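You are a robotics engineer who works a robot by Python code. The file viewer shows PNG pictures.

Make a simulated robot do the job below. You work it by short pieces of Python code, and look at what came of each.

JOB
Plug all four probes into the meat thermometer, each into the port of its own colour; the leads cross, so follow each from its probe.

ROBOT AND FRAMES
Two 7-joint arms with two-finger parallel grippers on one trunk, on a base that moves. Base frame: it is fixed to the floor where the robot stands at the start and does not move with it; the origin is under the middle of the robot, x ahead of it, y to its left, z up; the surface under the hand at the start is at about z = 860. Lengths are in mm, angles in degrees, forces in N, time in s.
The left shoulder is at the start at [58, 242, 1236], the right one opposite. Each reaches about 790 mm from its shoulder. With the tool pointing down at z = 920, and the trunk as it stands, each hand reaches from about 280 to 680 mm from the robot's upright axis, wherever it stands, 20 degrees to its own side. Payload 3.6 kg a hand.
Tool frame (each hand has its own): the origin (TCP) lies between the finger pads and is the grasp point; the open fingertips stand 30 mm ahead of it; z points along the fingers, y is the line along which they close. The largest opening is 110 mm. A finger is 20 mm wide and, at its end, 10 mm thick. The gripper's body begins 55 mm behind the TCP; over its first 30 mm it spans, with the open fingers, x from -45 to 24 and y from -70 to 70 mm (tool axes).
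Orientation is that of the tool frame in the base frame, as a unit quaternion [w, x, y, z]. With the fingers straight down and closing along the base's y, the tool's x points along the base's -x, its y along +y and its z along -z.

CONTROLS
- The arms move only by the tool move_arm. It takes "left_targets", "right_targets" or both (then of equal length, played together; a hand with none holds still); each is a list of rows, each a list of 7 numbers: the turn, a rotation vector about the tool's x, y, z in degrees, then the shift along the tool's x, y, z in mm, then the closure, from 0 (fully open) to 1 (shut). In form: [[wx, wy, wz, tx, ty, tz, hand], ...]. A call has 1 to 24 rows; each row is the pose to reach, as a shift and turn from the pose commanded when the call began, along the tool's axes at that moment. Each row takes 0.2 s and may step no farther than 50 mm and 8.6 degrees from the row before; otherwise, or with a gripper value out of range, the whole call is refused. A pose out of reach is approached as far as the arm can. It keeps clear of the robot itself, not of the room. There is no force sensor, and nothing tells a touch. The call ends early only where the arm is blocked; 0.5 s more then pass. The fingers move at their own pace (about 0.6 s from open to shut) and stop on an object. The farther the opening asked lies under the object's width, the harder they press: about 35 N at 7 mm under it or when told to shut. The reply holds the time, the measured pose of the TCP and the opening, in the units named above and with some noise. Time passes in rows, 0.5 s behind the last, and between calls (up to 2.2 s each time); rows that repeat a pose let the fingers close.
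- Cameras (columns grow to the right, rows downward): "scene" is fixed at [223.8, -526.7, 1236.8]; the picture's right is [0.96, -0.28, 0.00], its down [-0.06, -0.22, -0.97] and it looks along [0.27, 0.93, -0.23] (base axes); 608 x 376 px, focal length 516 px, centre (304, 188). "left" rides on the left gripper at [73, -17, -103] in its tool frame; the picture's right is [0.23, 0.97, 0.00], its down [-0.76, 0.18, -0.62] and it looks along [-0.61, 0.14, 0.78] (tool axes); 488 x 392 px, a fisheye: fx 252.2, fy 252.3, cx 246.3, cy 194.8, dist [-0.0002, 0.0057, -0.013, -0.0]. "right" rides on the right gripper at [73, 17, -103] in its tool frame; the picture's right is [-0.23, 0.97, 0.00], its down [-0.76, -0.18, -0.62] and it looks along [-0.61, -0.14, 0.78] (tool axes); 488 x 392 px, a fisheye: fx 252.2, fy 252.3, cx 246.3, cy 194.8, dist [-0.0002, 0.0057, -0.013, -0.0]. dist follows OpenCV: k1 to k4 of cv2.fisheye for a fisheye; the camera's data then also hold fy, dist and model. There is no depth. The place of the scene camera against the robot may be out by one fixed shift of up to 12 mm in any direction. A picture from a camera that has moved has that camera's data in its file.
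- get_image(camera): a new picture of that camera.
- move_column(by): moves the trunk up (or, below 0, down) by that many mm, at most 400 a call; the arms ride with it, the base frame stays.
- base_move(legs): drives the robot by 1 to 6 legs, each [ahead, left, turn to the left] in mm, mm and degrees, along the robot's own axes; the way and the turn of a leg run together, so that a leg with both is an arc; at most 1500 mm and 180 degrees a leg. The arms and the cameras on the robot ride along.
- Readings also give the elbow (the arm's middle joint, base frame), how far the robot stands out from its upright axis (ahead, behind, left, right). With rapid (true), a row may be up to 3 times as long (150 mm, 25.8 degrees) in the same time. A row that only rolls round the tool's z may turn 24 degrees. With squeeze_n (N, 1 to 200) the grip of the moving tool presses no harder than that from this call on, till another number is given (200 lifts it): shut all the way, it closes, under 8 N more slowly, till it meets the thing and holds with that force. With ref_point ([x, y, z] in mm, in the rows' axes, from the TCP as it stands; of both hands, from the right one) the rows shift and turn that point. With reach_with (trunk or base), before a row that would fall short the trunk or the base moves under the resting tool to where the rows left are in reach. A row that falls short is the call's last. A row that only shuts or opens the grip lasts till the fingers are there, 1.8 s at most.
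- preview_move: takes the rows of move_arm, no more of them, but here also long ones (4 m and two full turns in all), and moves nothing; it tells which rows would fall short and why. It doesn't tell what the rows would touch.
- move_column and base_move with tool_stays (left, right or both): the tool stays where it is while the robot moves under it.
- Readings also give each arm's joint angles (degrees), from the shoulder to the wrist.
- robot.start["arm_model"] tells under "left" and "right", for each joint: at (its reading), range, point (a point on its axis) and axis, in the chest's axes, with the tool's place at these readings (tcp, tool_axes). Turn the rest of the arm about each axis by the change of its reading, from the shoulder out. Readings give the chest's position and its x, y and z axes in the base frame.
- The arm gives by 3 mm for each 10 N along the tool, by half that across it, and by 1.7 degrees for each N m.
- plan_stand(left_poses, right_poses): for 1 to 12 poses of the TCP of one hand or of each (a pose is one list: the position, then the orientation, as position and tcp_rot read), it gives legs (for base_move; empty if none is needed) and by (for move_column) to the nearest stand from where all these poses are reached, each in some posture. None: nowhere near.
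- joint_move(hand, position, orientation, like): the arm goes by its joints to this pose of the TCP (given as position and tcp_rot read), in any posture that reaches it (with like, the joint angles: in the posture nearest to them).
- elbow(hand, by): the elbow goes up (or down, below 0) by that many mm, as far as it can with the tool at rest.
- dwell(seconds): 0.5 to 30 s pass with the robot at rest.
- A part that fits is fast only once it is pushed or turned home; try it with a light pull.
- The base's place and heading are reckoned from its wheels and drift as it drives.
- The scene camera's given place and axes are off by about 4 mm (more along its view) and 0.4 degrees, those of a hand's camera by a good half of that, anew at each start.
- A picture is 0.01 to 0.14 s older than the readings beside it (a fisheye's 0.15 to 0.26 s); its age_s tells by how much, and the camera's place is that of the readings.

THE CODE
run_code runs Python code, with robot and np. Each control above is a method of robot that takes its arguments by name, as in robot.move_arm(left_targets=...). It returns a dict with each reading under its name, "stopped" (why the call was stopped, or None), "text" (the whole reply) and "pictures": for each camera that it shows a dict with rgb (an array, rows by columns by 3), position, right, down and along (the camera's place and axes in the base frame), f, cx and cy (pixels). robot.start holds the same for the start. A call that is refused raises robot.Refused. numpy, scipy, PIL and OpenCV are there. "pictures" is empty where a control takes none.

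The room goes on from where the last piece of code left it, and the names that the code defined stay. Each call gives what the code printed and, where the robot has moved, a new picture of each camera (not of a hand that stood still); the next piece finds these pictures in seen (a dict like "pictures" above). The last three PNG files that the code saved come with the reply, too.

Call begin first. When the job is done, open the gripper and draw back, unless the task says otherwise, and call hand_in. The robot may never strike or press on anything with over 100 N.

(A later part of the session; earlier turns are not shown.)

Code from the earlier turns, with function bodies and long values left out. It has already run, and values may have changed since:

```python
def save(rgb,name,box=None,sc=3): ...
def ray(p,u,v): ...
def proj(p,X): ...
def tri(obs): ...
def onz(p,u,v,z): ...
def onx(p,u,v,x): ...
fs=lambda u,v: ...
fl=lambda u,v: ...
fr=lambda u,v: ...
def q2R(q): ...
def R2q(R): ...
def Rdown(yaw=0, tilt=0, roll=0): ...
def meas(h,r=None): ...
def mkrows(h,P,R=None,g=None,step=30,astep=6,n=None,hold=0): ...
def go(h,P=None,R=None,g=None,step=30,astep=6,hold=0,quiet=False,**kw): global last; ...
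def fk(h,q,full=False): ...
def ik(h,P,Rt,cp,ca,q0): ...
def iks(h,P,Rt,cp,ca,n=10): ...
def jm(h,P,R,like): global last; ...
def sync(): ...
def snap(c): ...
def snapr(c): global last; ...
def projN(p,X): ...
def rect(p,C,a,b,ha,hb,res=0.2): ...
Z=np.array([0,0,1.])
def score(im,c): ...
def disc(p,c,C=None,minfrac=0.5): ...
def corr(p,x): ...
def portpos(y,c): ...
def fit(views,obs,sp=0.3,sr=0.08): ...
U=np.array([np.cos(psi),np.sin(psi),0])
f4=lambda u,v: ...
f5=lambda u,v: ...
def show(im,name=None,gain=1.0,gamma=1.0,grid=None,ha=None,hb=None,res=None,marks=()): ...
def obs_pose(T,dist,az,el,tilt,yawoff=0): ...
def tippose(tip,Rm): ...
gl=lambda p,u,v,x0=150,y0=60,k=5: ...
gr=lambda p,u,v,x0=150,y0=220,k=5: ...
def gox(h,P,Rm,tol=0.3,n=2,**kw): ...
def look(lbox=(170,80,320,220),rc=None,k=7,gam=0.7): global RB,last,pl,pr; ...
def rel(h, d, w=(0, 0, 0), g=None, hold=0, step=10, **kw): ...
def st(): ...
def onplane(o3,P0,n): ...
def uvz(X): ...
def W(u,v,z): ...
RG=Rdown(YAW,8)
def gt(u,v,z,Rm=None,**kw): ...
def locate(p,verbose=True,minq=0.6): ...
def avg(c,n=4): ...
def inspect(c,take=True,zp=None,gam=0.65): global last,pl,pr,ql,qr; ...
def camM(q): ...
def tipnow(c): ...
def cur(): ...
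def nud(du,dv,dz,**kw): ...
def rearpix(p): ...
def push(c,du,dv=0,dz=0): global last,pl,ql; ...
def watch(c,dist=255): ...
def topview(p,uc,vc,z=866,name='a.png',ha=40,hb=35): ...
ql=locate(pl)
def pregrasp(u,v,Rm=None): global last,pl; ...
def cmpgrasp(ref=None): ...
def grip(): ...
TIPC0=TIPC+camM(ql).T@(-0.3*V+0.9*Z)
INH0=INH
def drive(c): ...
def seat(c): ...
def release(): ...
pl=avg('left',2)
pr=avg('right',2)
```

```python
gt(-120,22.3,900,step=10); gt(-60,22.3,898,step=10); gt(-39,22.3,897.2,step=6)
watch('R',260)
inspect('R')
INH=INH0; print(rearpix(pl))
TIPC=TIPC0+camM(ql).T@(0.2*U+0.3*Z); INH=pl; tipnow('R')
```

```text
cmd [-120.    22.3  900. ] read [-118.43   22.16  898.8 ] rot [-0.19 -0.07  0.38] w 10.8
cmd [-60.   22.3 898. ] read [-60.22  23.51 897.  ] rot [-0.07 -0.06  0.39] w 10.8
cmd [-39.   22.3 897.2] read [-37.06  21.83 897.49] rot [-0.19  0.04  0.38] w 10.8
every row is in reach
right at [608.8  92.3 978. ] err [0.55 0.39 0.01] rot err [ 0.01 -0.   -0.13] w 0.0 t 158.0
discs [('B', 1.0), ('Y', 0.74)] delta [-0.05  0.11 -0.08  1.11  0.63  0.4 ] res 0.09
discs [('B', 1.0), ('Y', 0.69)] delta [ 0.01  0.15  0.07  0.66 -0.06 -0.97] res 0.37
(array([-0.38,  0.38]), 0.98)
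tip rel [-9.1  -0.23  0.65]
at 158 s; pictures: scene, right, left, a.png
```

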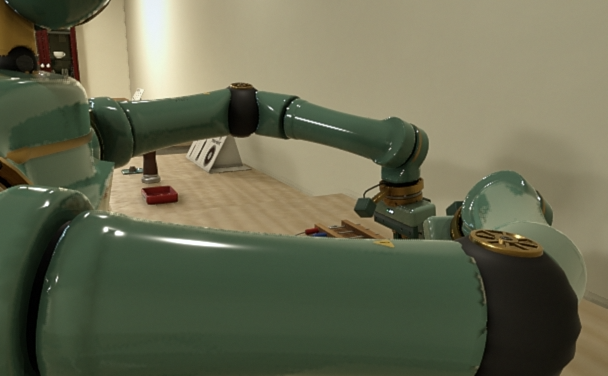

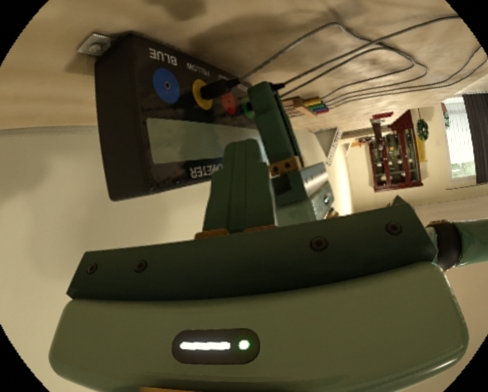

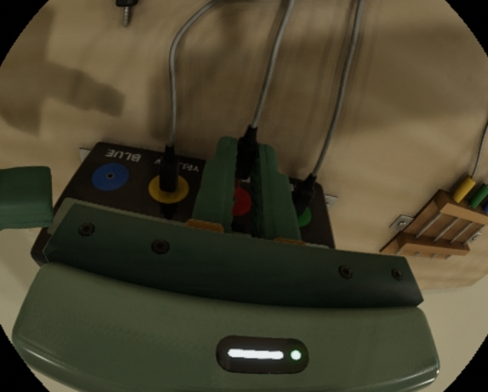

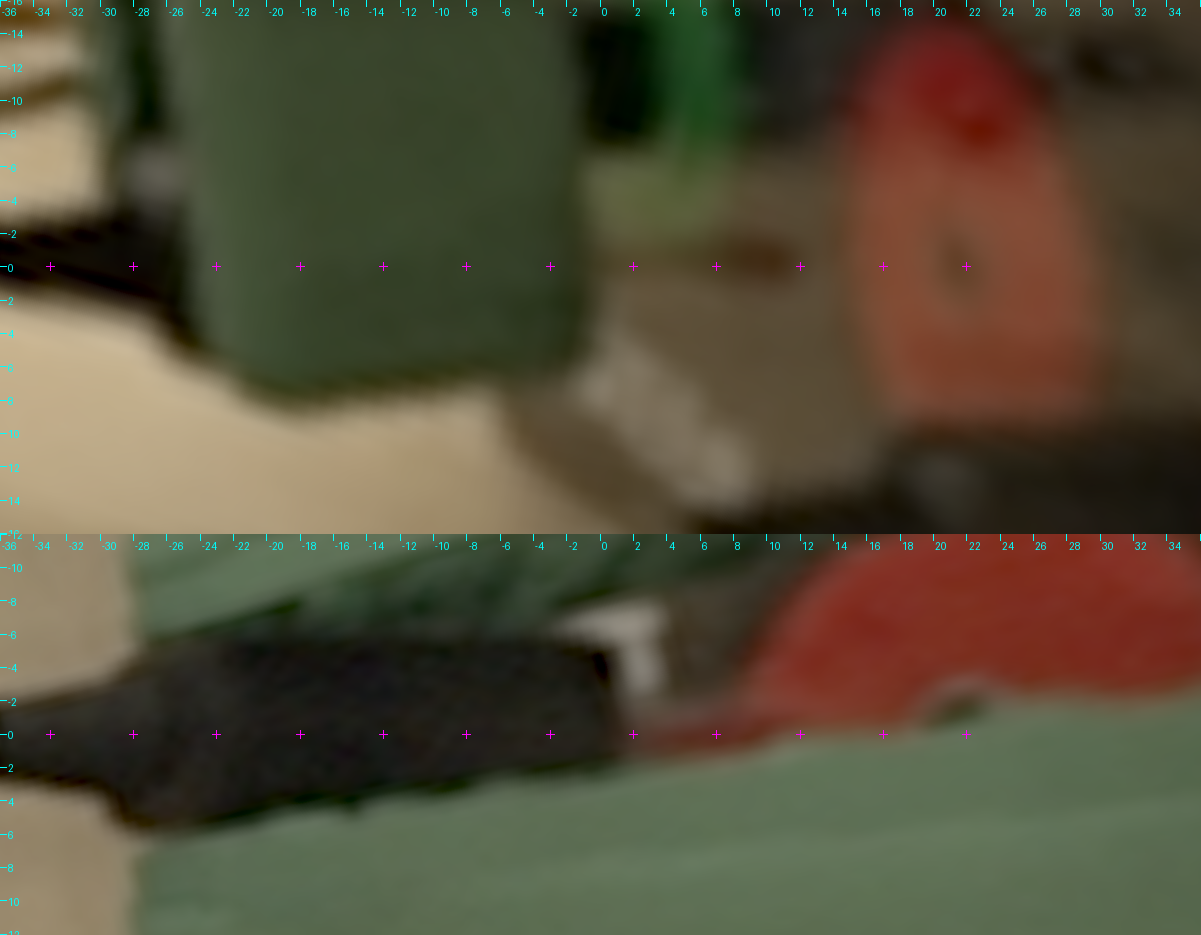

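```python
nud(7.5,0.2,-0.3,step=2)
inspect('R'); tipnow('R')
```

```text
cmd [-31.5  22.5 896.9] read [-30.98  23.17 895.69] rot [-0.09  0.05  0.5 ] w 10.7
discs [('B', 1.0), ('Y', 0.74)] delta [-0.06  0.1   0.05  0.35  0.42  1.2 ] res 0.16
discs [('B', 1.0), ('Y', 0.69)] delta [-0.01  0.16  0.09  0.67 -0.01 -1.2 ] res 0.43
tip rel [-2.18  0.81  0.78]
at 160 s; pictures: scene, left, a.png
```

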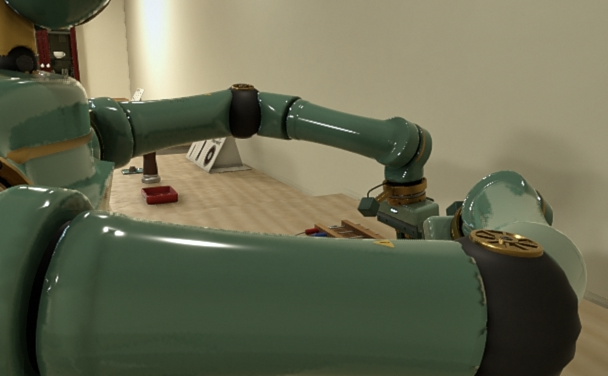

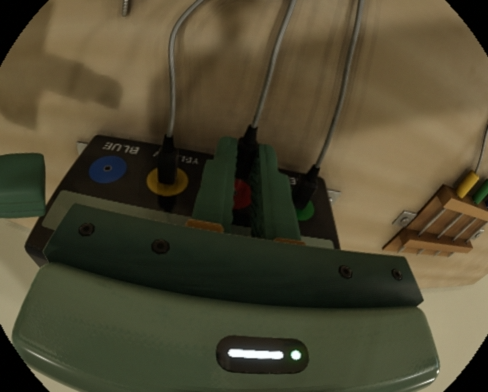

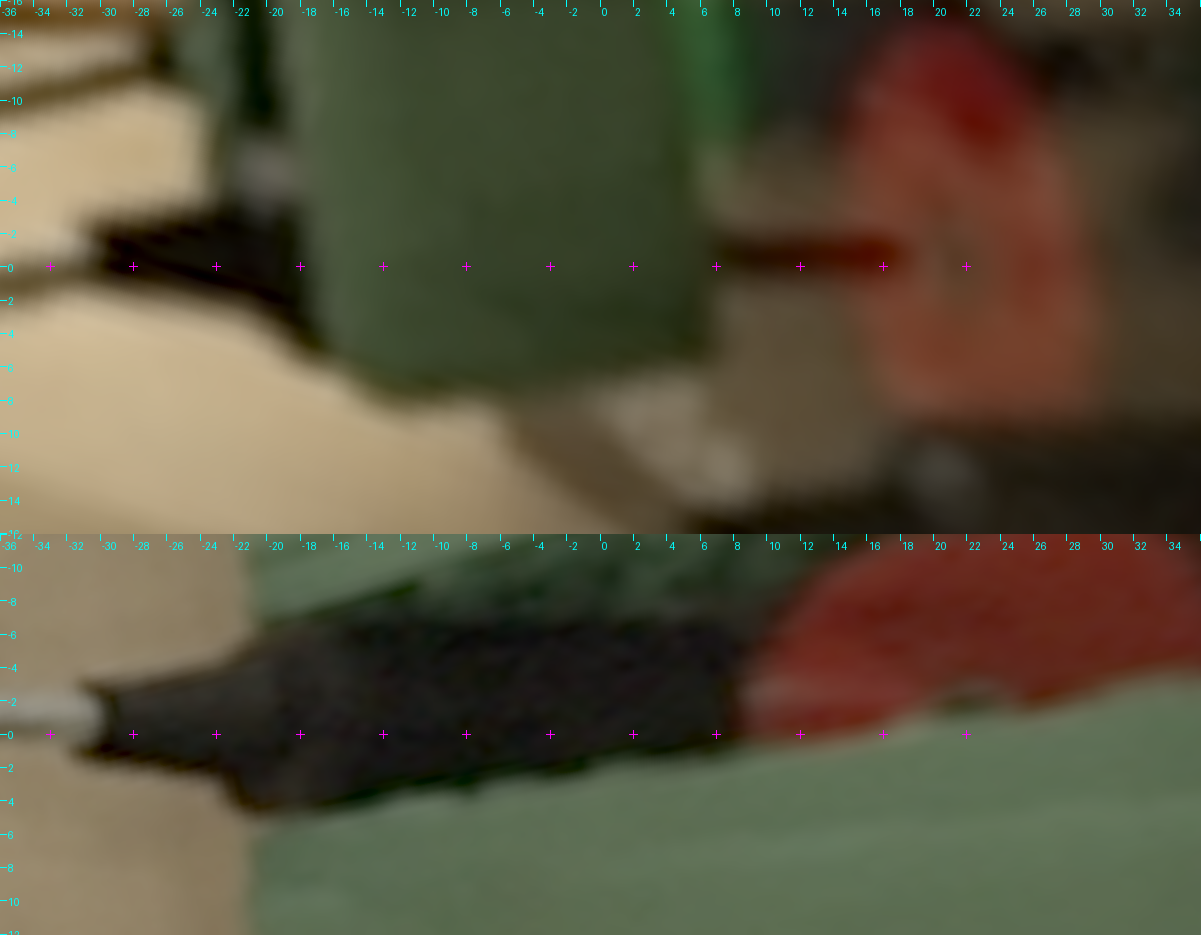

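```python
nud(1.5,-0.7,-0.3,step=2)
inspect('R'); tipnow('R')
```

```text
cmd [-30.   21.8 896.6] read [-28.76  22.72 896.1 ] rot [-0.07 -0.06  0.39] w 10.7
discs [('B', 1.0), ('Y', 0.74)] delta [-0.04  0.11 -0.08  1.13  0.52  0.37] res 0.1
discs [('B', 1.0), ('Y', 0.69), ('R', 0.61)] delta [-0.07  0.11  0.12  0.73 -0.19 -1.15] res 0.57
tip rel [-0.46 -0.41  0.21]
at 161 s; pictures: scene, a.png
```

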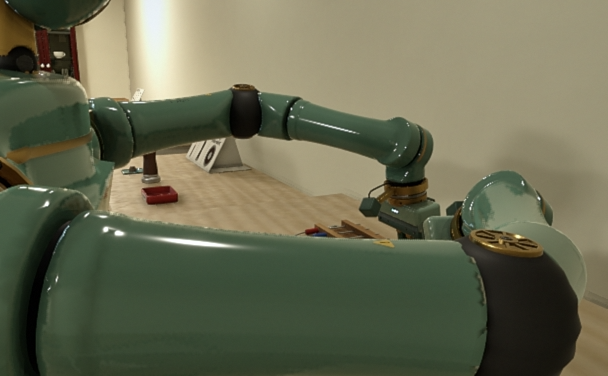

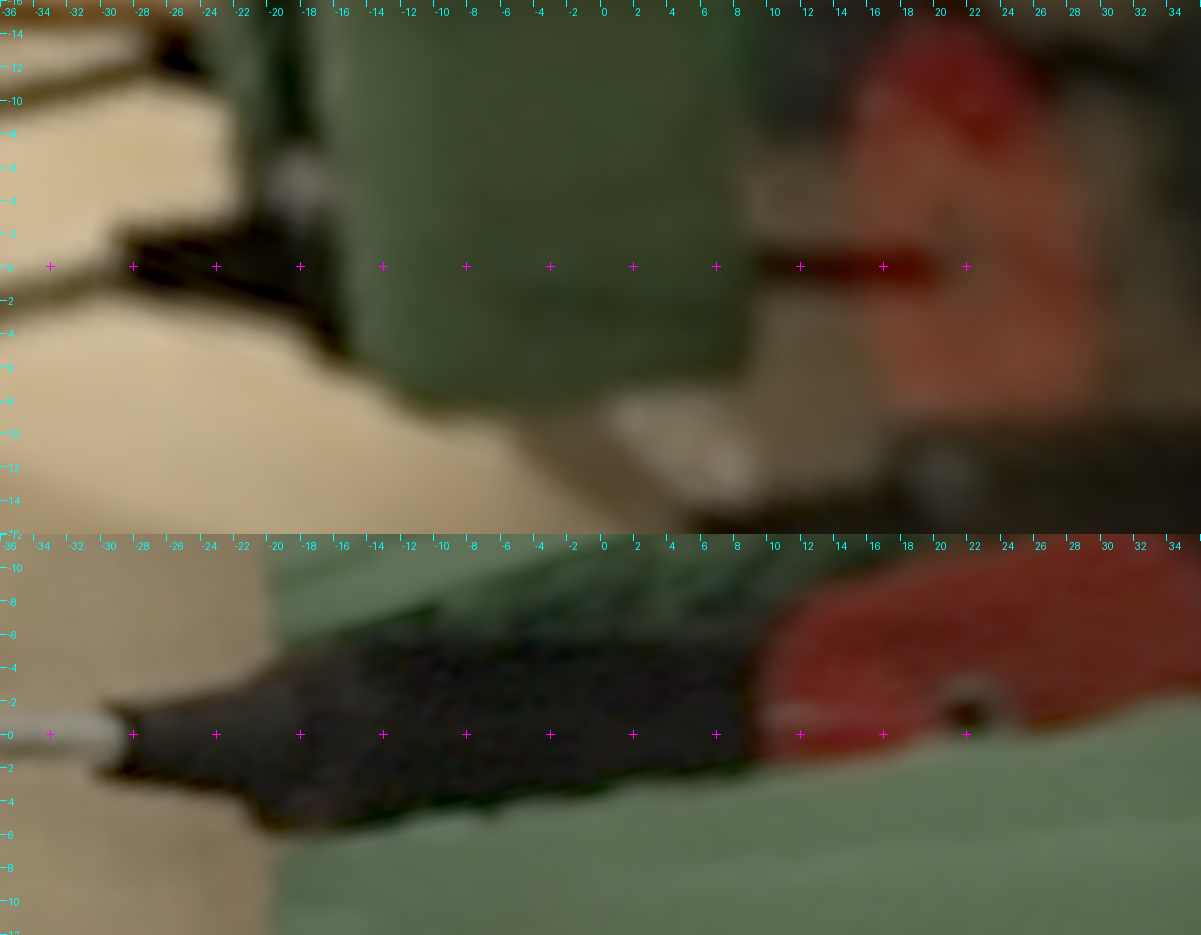

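```python
OFF=29.6
nud(0.5,0.25,0.1)
if drive('R'): seat('R')
inspect('R')
```

```text
cmd [-29.5   22.05 896.7 ] read [-27.8   24.02 895.59] rot [-0.19  0.04  0.38] w 10.7
cmd [-25.5   22.05 896.78] read [-23.27  22.08 897.17] rot [-0.21  0.27  0.38] w 10.7
tip rel [4.04 0.08 0.56]
   lag 0.06 slip px (array([0.12, 0.  ]), 0.99)
cmd [-22.5   22.05 896.86] read [-21.16  23.54 896.48] rot [-0.1   0.17  0.5 ] w 10.7
tip rel [6.6  0.04 0.79]
   lag 0.5 slip px (array([0.12, 0.  ]), 0.99)
cmd [-19.5   22.05 896.94] read [-20.21  23.8  896.28] rot [-0.1   0.17  0.5 ] w 10.7
tip rel [8.49 0.08 0.62]
   lag 1.61 slip px (array([0.12, 0.  ]), 0.98)
cmd [-16.5   22.05 897.02] read [-18.14  23.29 897.45] rot [-0.22  0.51  0.26] w 10.7
tip rel [10.42  0.03  0.49]
   lag 2.68 slip px (array([0., 0.]), 0.98)
cmd [-13.5   22.05 897.1 ] read [-15.63  22.61 897.46] rot [-0.    0.52  0.39] w 10.7
tip rel [13.72  0.03  0.33]
   lag 2.38 slip px (array([0.  , 0.12]), 0.97)
cmd [-11.9   22.05 897.18] read [-13.67  22.81 897.66] rot [-0.    0.52  0.39] w 10.7
tip rel [14.7   0.03  0.5 ]
   lag 3.0 slip px (array([0.  , 0.12]), 0.96)
cmd [-10.3   22.05 897.26] read [-13.62  22.84 897.75] rot [-0.12  0.63  0.27] w 10.7
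tip rel [14.73  0.03  0.41]
   lag 4.57 slip px (array([0., 0.]), 0.96)
cmd [ -8.7   22.05 897.34] read [-13.73  22.91 897.73] rot [-0.03  0.87  0.39] w 10.7
tip rel [14.74  0.03  0.39]
   lag 6.16 slip px (array([0.  , 0.12]), 0.96)
cmd [-14.86  22.05 897.34] read [-13.64  22.86 897.57] rot [-0.09  0.29  0.26] w 10.7
tip rel [14.91 -0.01  0.4 ]
   lag -0.16 slip px (array([0.  , 0.12]), 0.96)
cmd [-16.36  22.05 897.34] read [-13.62  22.81 897.49] rot [-0.19  0.04  0.38] w 10.7
tip rel [14.71  0.11  0.7 ]
   lag -1.46 slip px (array([0.  , 0.25]), 0.95)
cmd [-14.86  22.05 897.34] read [-13.64  22.8  897.57] rot [-0.2   0.28  0.26] w 10.7
tip rel [14.76  0.06  0.52]
   lag -0.01 slip px (array([0.  , 0.12]), 0.96)
discs [('B', 1.0), ('Y', 0.74)] delta [ 0.01  0.03  0.03  0.49 -0.19 -0.02] res 0.03
discs [('B', 1.0), ('Y', 0.71)] delta [ 0.01  0.16  0.08  0.59 -0.03 -1.23] res 0.45
at 176 s; pictures: scene, left, a.png
```

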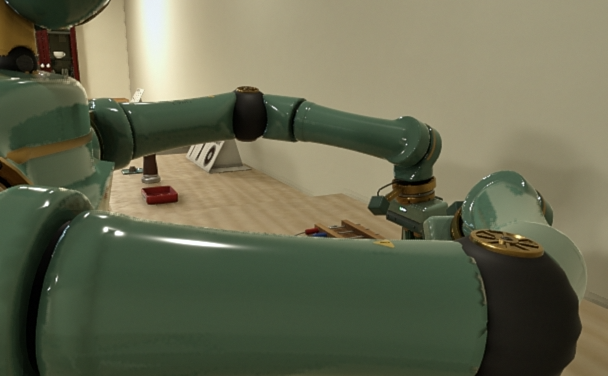

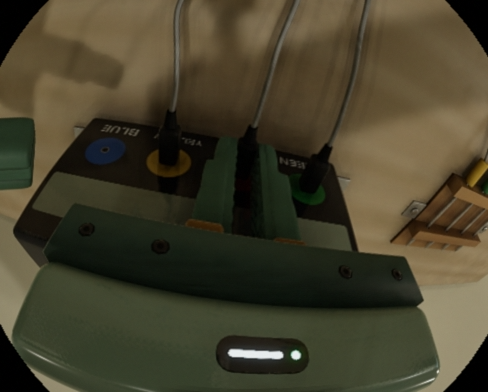

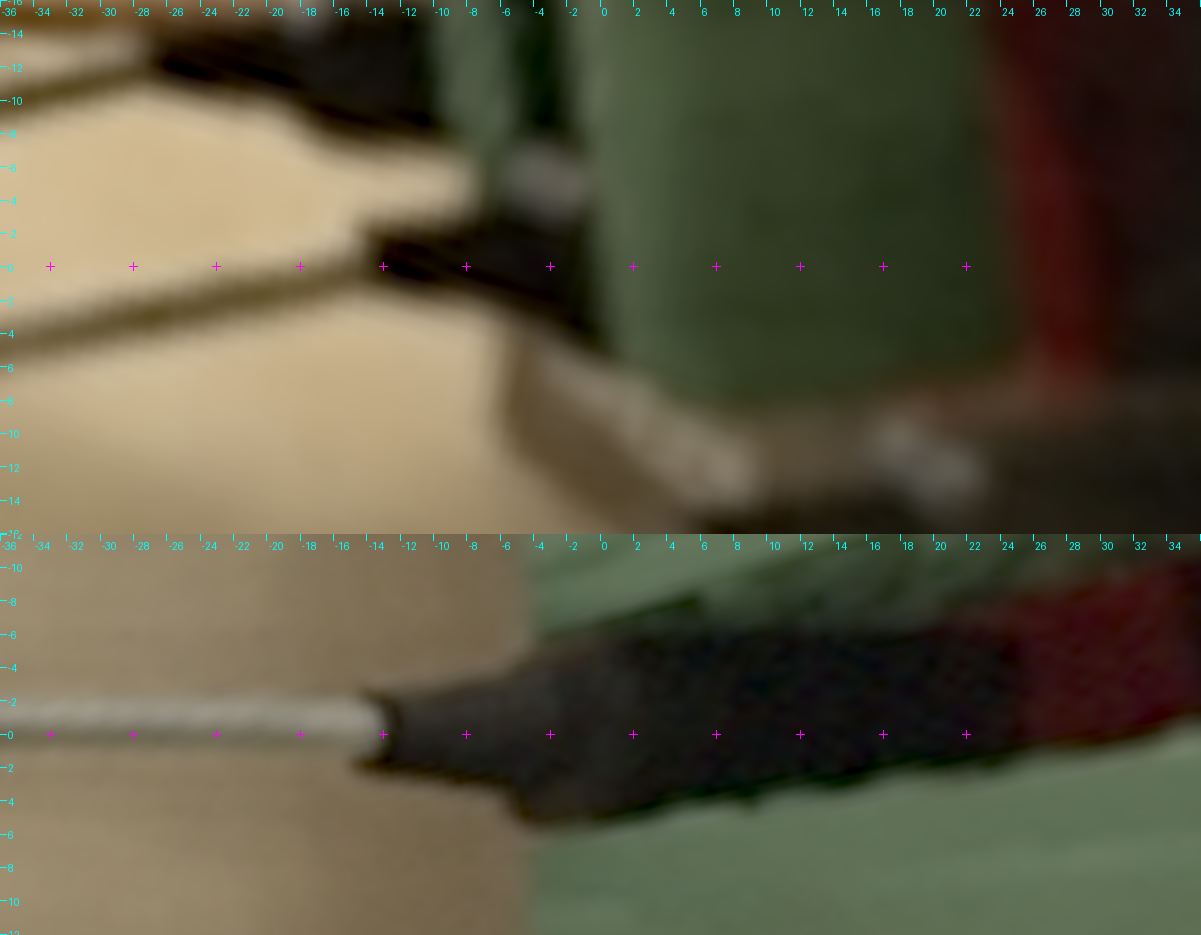

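```python
release()
gt(-90,22,935,step=15)
watch('B',268)
gt(-125,-67.5,915,g=1-26/110,step=15)
last=robot.dwell(seconds=0.5); pl=avg('left'); pr=avg('right')
topview(pl,-120,-67.5,ha=55,hb=40)
save(255*(pl['rgb']/255)**0.7,'b.png',(0,0,488,260),2.5)
save(255*(pr['rgb'][::-1,::-1]/255)**0.7,'c.png',(60,240,320,392),5)
```

```text
23.7
cmd [-18.86  22.05 919.34] read [-17.37  23.23 919.82] rot [ 0.07 -0.4   0.39] w 23.7
cmd [-43.86  22.05 929.34] read [-42.5   23.74 927.82] rot [ 0.07 -0.4   0.39] w 23.7
cmd [-90  22 935] read [-89.38  21.14 932.92] rot [ 0.18 -0.39  0.51] w 23.7
every row is in reach
right at [620.7  -2.7 980.1] err [ 0.88  1.61 -0.1 ] rot err [-0.11 -0.1  -0.1 ] w 0.0 t 182.2
cmd [-125.   -67.5  915. ] read [-123.12  -67.34  914.22] rot [ 0.3  -0.38  0.41] w 25.8
at 185 s; pictures: scene, right, left, a.png, b.png, c.png
```

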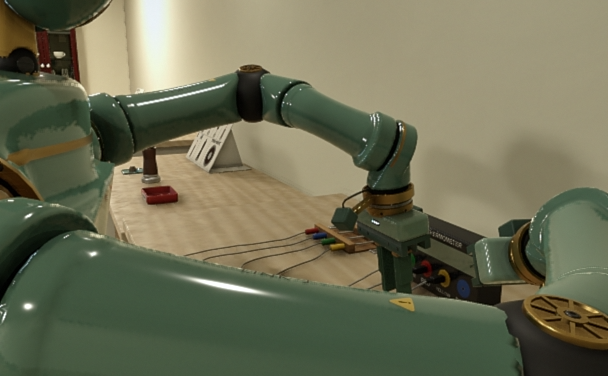

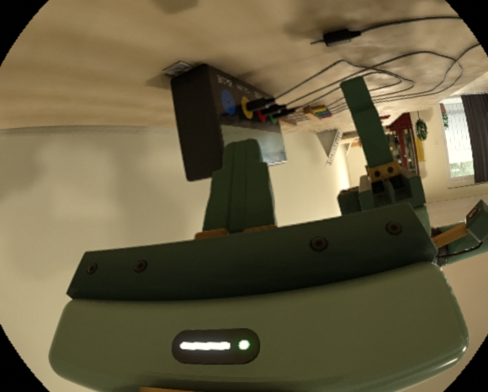

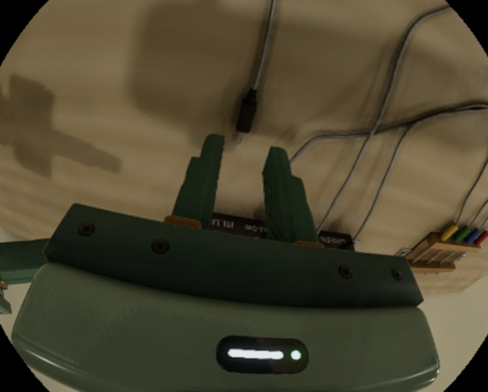

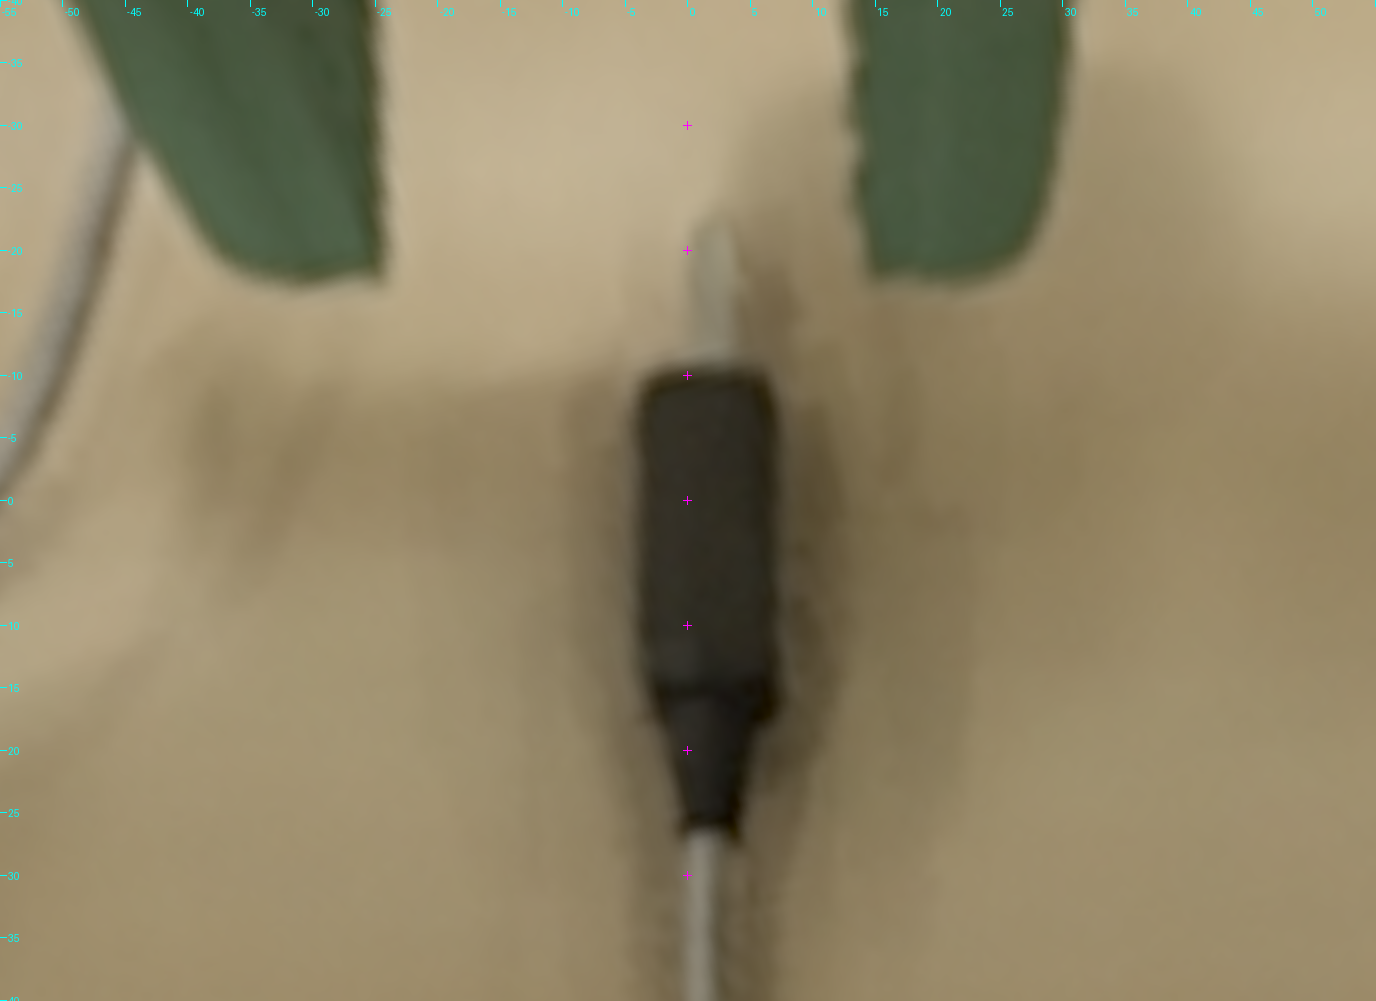

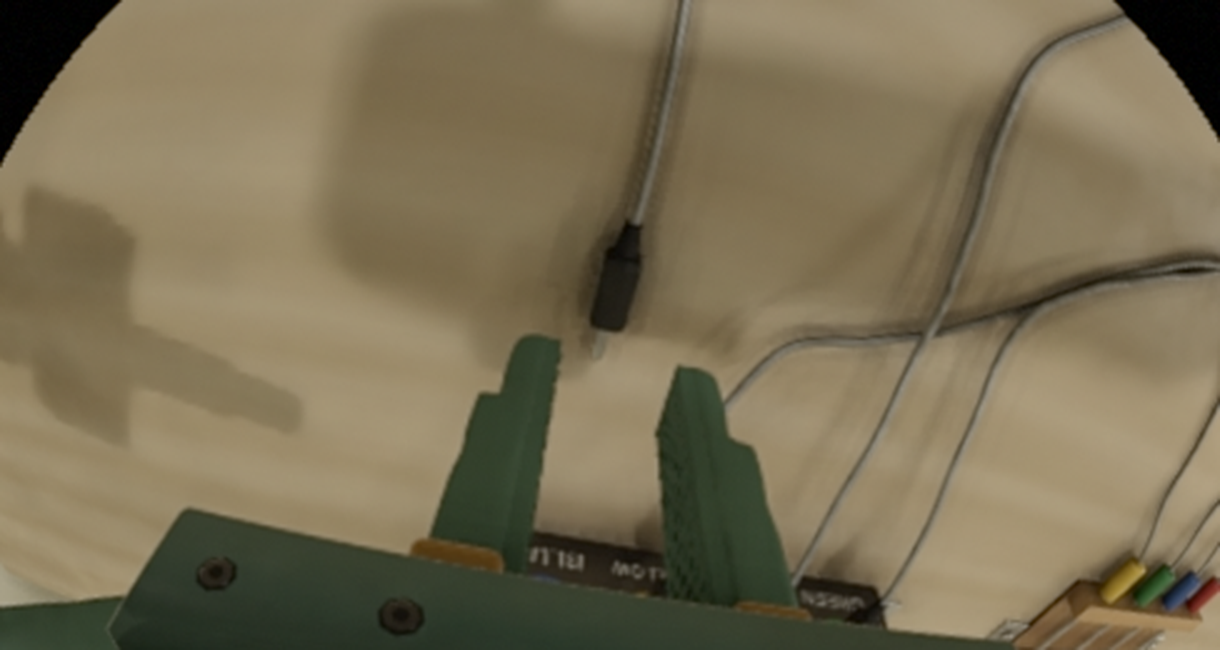

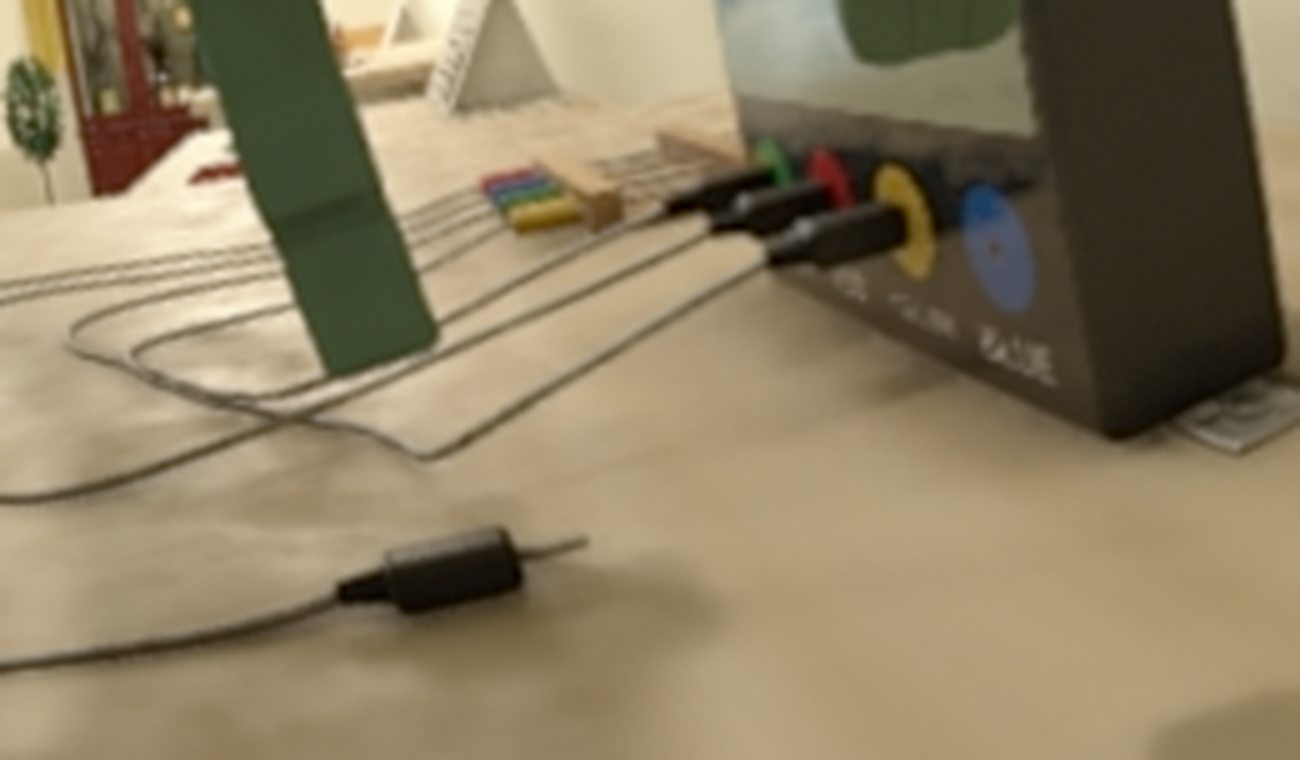

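```python
pregrasp(-125.3,-67.7)
```

```text
cmd [-125.3  -67.7  880. ] read [-123.2   -68.47  878.9 ] rot [ 0.06 -0.17  0.28] w 25.8
cmd [-125.3  -67.7  863.2] read [-122.66  -67.73  863.22] rot [ 0.07 -0.4   0.39] w 25.8
rear shift px -0.625 -0.25 0.98469085
at 187 s; pictures: scene, left, a.png
```

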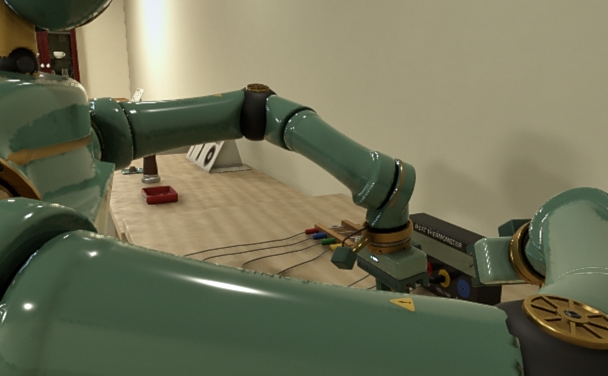

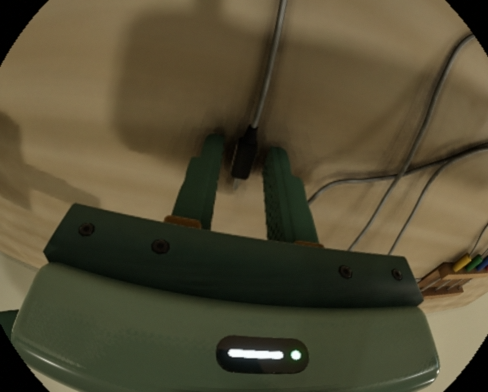

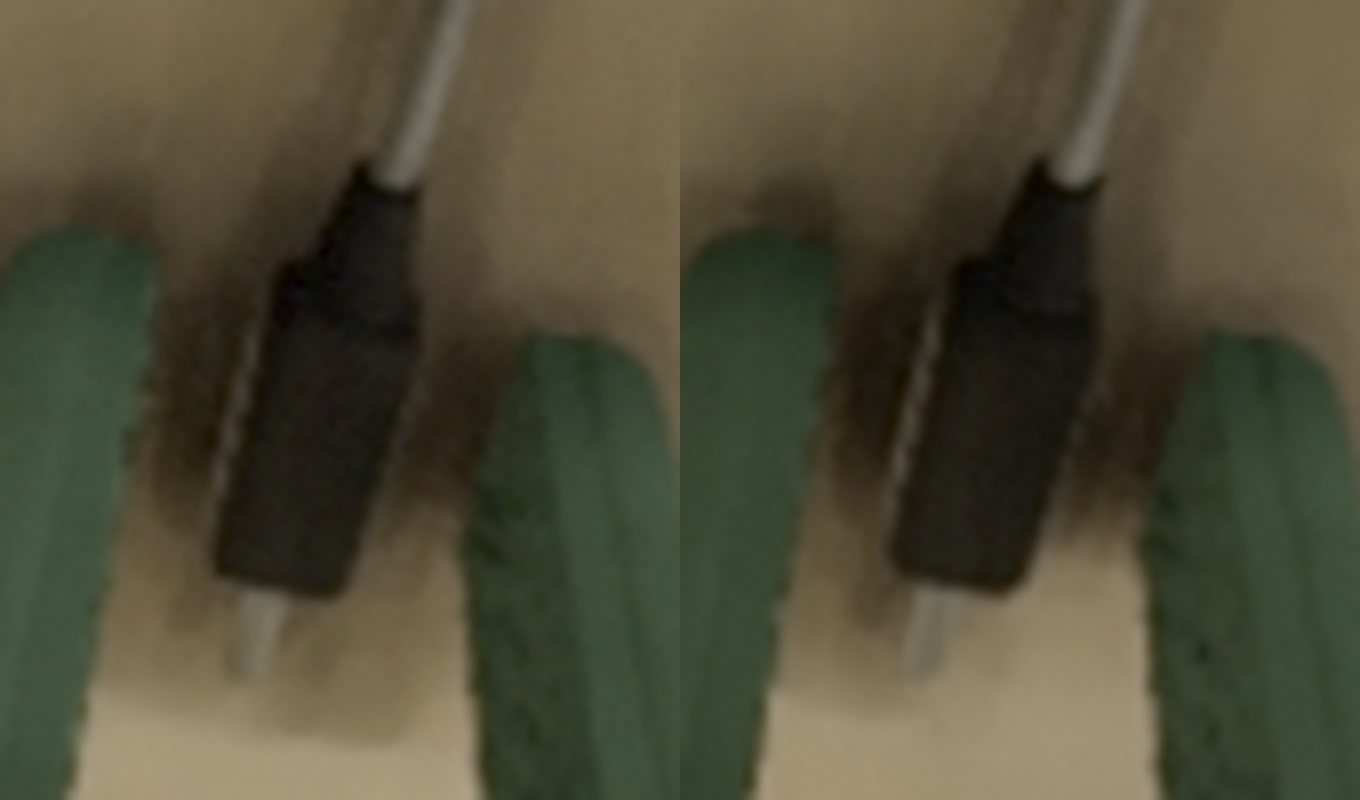

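```python
grip()
gt(-125,-67.7,897,step=8); gt(-60,-67.7,897,step=10); gt(-39,-67.7,897.0,step=6)
inspect('B')
INH=INH0; print(rearpix(pl))
TIPC=TIPC0+camM(ql).T@(0.1*U+0.1*Z); INH=pl; tipnow('B')
```

```text
11.4
10.8
cmd [-125.   -67.7  897. ] read [-122.51  -67.53  896.8 ] rot [ 0.19 -0.03 -0.06] w 10.8
cmd [-60.  -67.7 897. ] read [-58.36 -68.6  896.29] rot [ 0.19  0.08 -0.18] w 10.8
cmd [-39.  -67.7 897. ] read [-36.43 -67.22 895.7 ] rot [ 0.3  -0.02 -0.05] w 10.8
discs [('R', 0.69), ('G', 0.71)] delta [ 0.08 -0.12 -0.09  1.86 -0.11  1.9 ] res 0.79
discs [('B', 0.85)] delta [ 0.02  0.11  0.04  0.83 -0.17 -0.  ] res 0.05
(array([-0.12,  0.  ]), 0.99)
tip rel [-7.82 -0.46 -0.57]
at 194 s; pictures: scene, left, a.png
```

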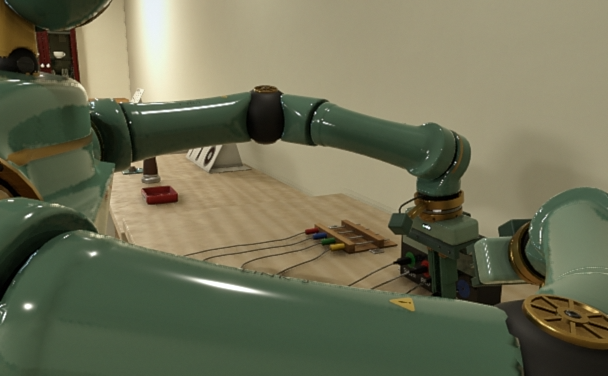

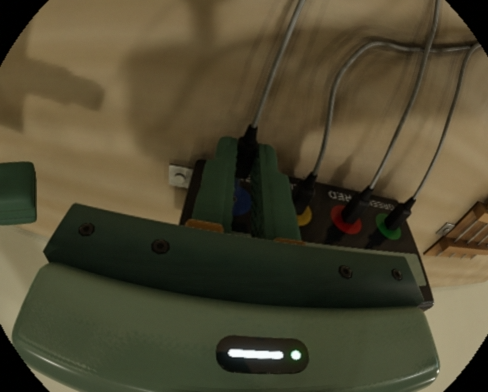

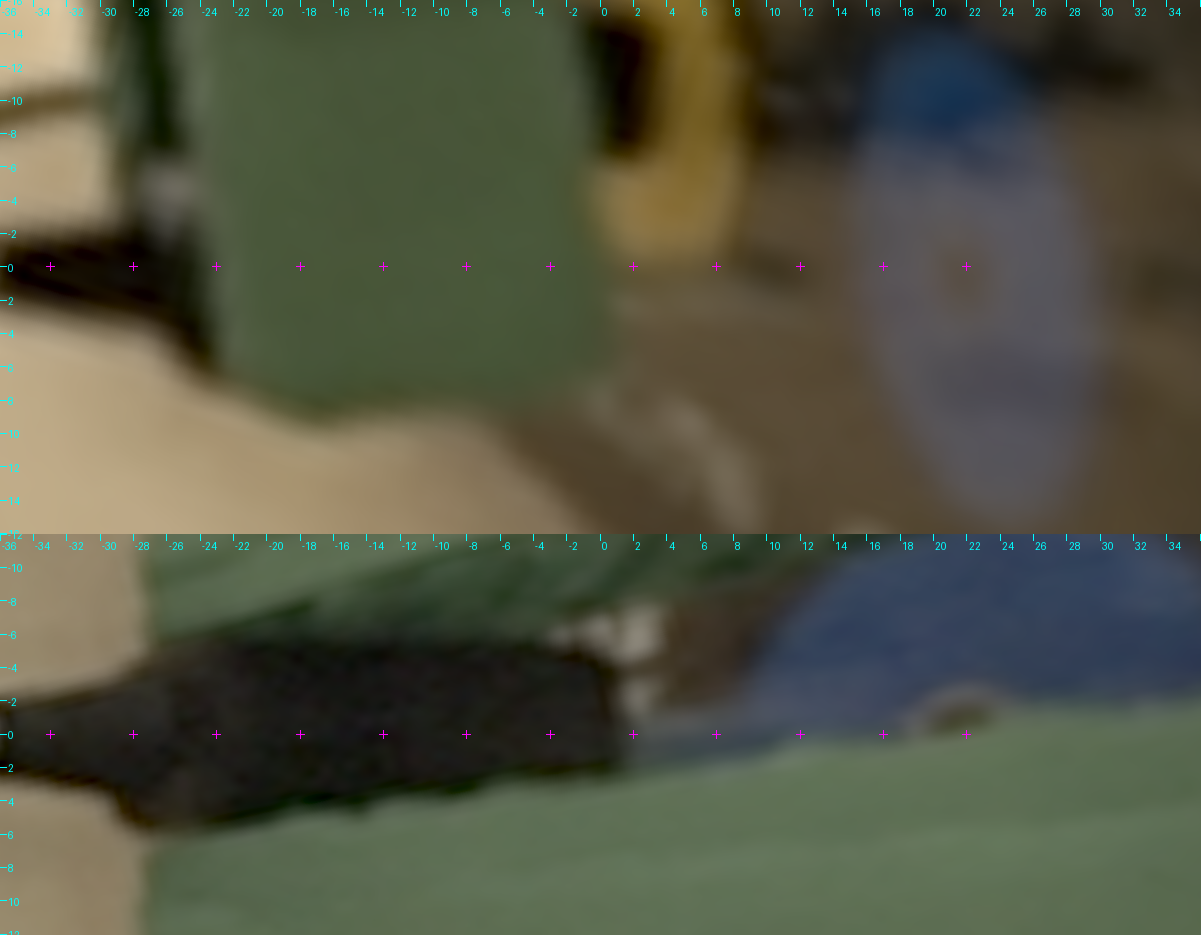

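```python
nud(6,0.3,0.6,step=2)
inspect('B'); tipnow('B')
```

```text
cmd [-33.  -67.4 897.6] read [-31.67 -67.26 895.8 ] rot [ 0.31 -0.02 -0.17] w 10.8
discs [('R', 0.68), ('G', 0.69)] delta [ 0.   -0.11 -0.    1.15  0.42  1.42] res 0.58
discs [('B', 0.81)] delta [ 0.03  0.11  0.04  0.81 -0.2  -0.02] res 0.05
tip rel [-2.88 -0.17 -0.51]
at 196 s; pictures: scene, left, a.png
```

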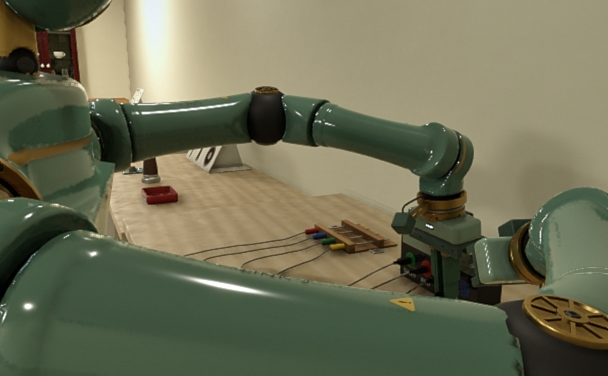

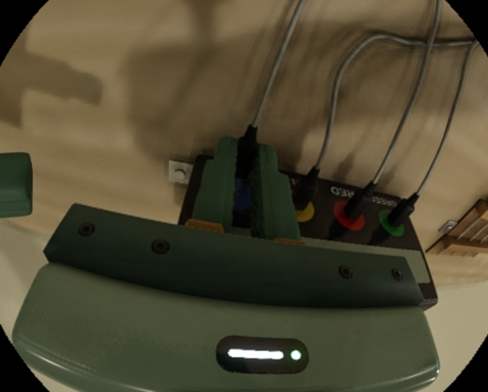

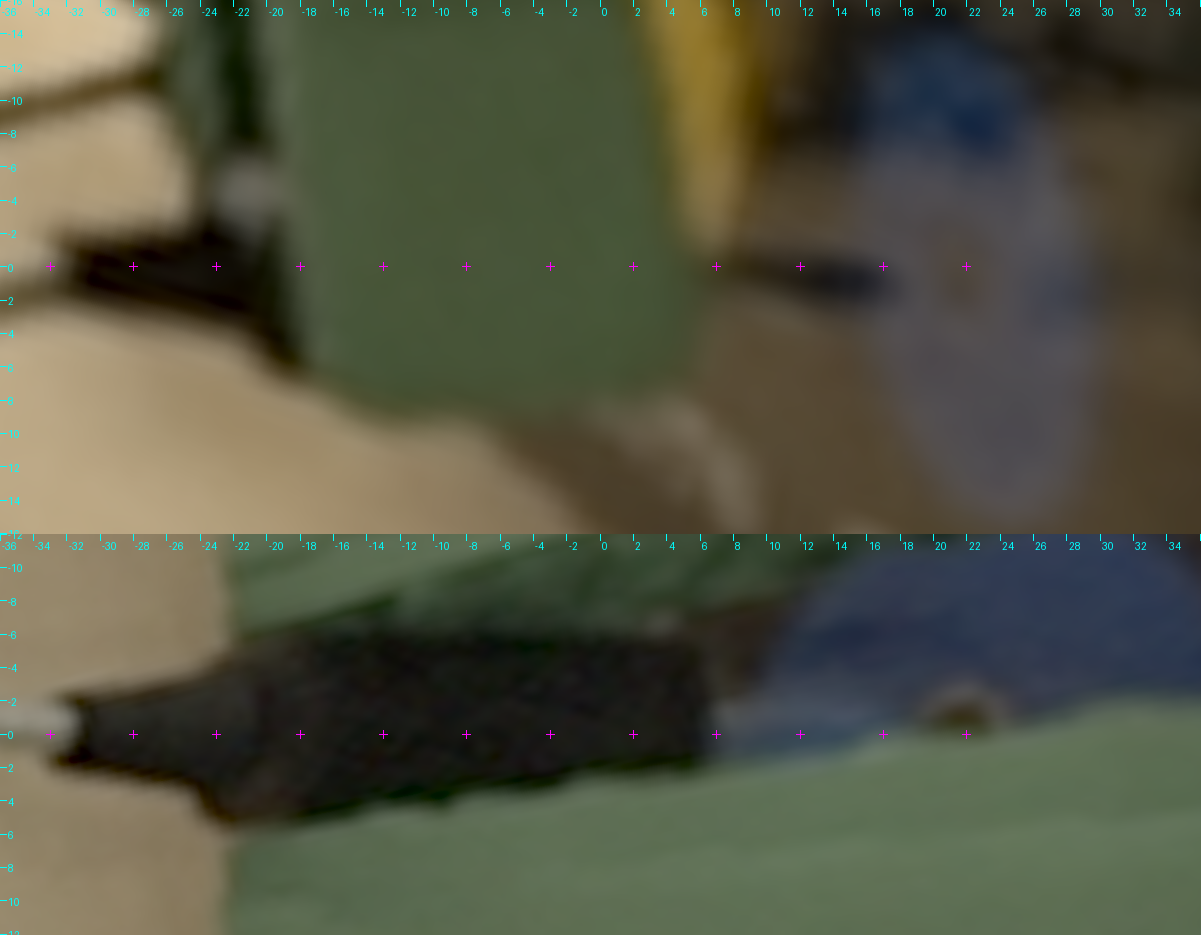

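```python
nud(1.8,0.0,0.7,step=2)
inspect('B'); tipnow('B')
```

```text
cmd [-31.2 -67.4 898.3] read [-30.   -67.58 897.8 ] rot [ 0.19 -0.03 -0.06] w 10.8
discs [('R', 0.71), ('G', 0.68)] delta [ 0.11 -0.11  0.02  1.43 -0.76  1.51] res 0.65
discs [('B', 0.81)] delta [ 0.03  0.1   0.04  0.75 -0.23 -0.03] res 0.05
tip rel [-0.51 -0.39  0.96]
at 197 s; pictures: scene, a.png
```

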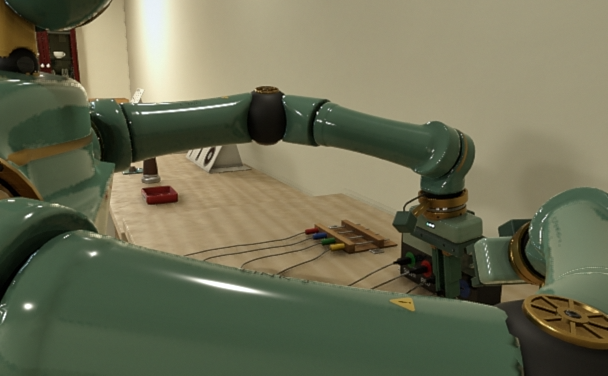

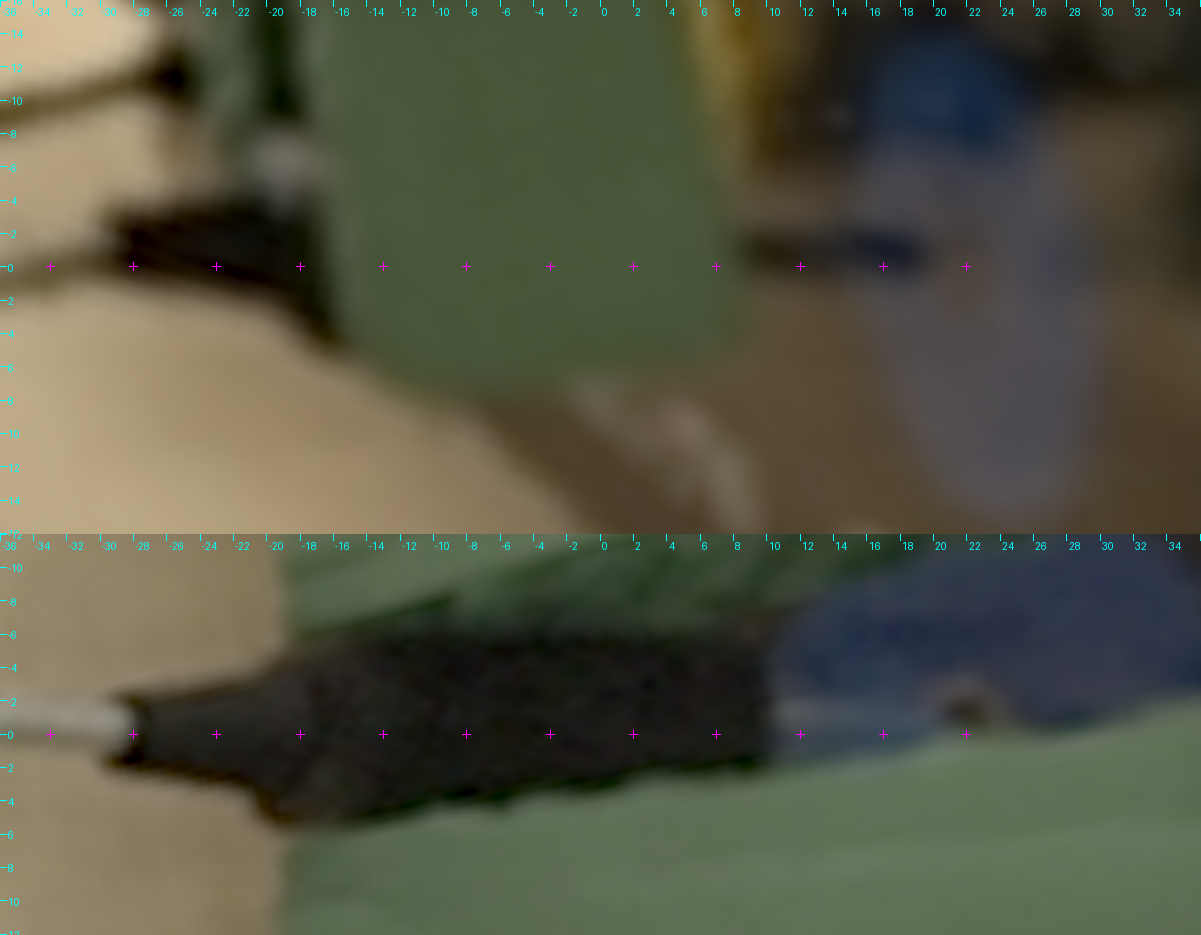

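```python
OFF=30.4
nud(0.6,0.1,-0.5); push('B',3)
inspect('B'); tipnow('B')
```

```text
cmd [-30.6 -67.3 897.8] read [-28.29 -67.04 897.9 ] rot [ 0.19 -0.03 -0.06] w 10.8
cmd [-27.6 -67.3 897.8] read [-25.32 -67.65 896.49] rot [ 0.29  0.09 -0.05] w 10.8
tip rel [ 2.9  -0.03  0.77]
   lag -0.1 slip px (array([0., 0.]), 0.97)
discs [('R', 0.68), ('G', 0.71)] delta [ 0.09 -0.17 -0.03  1.   -0.49  1.78] res 0.65
no discs
tip rel [ 2.98 -0.02  0.76]
at 199 s; pictures: scene, left, a.png
```

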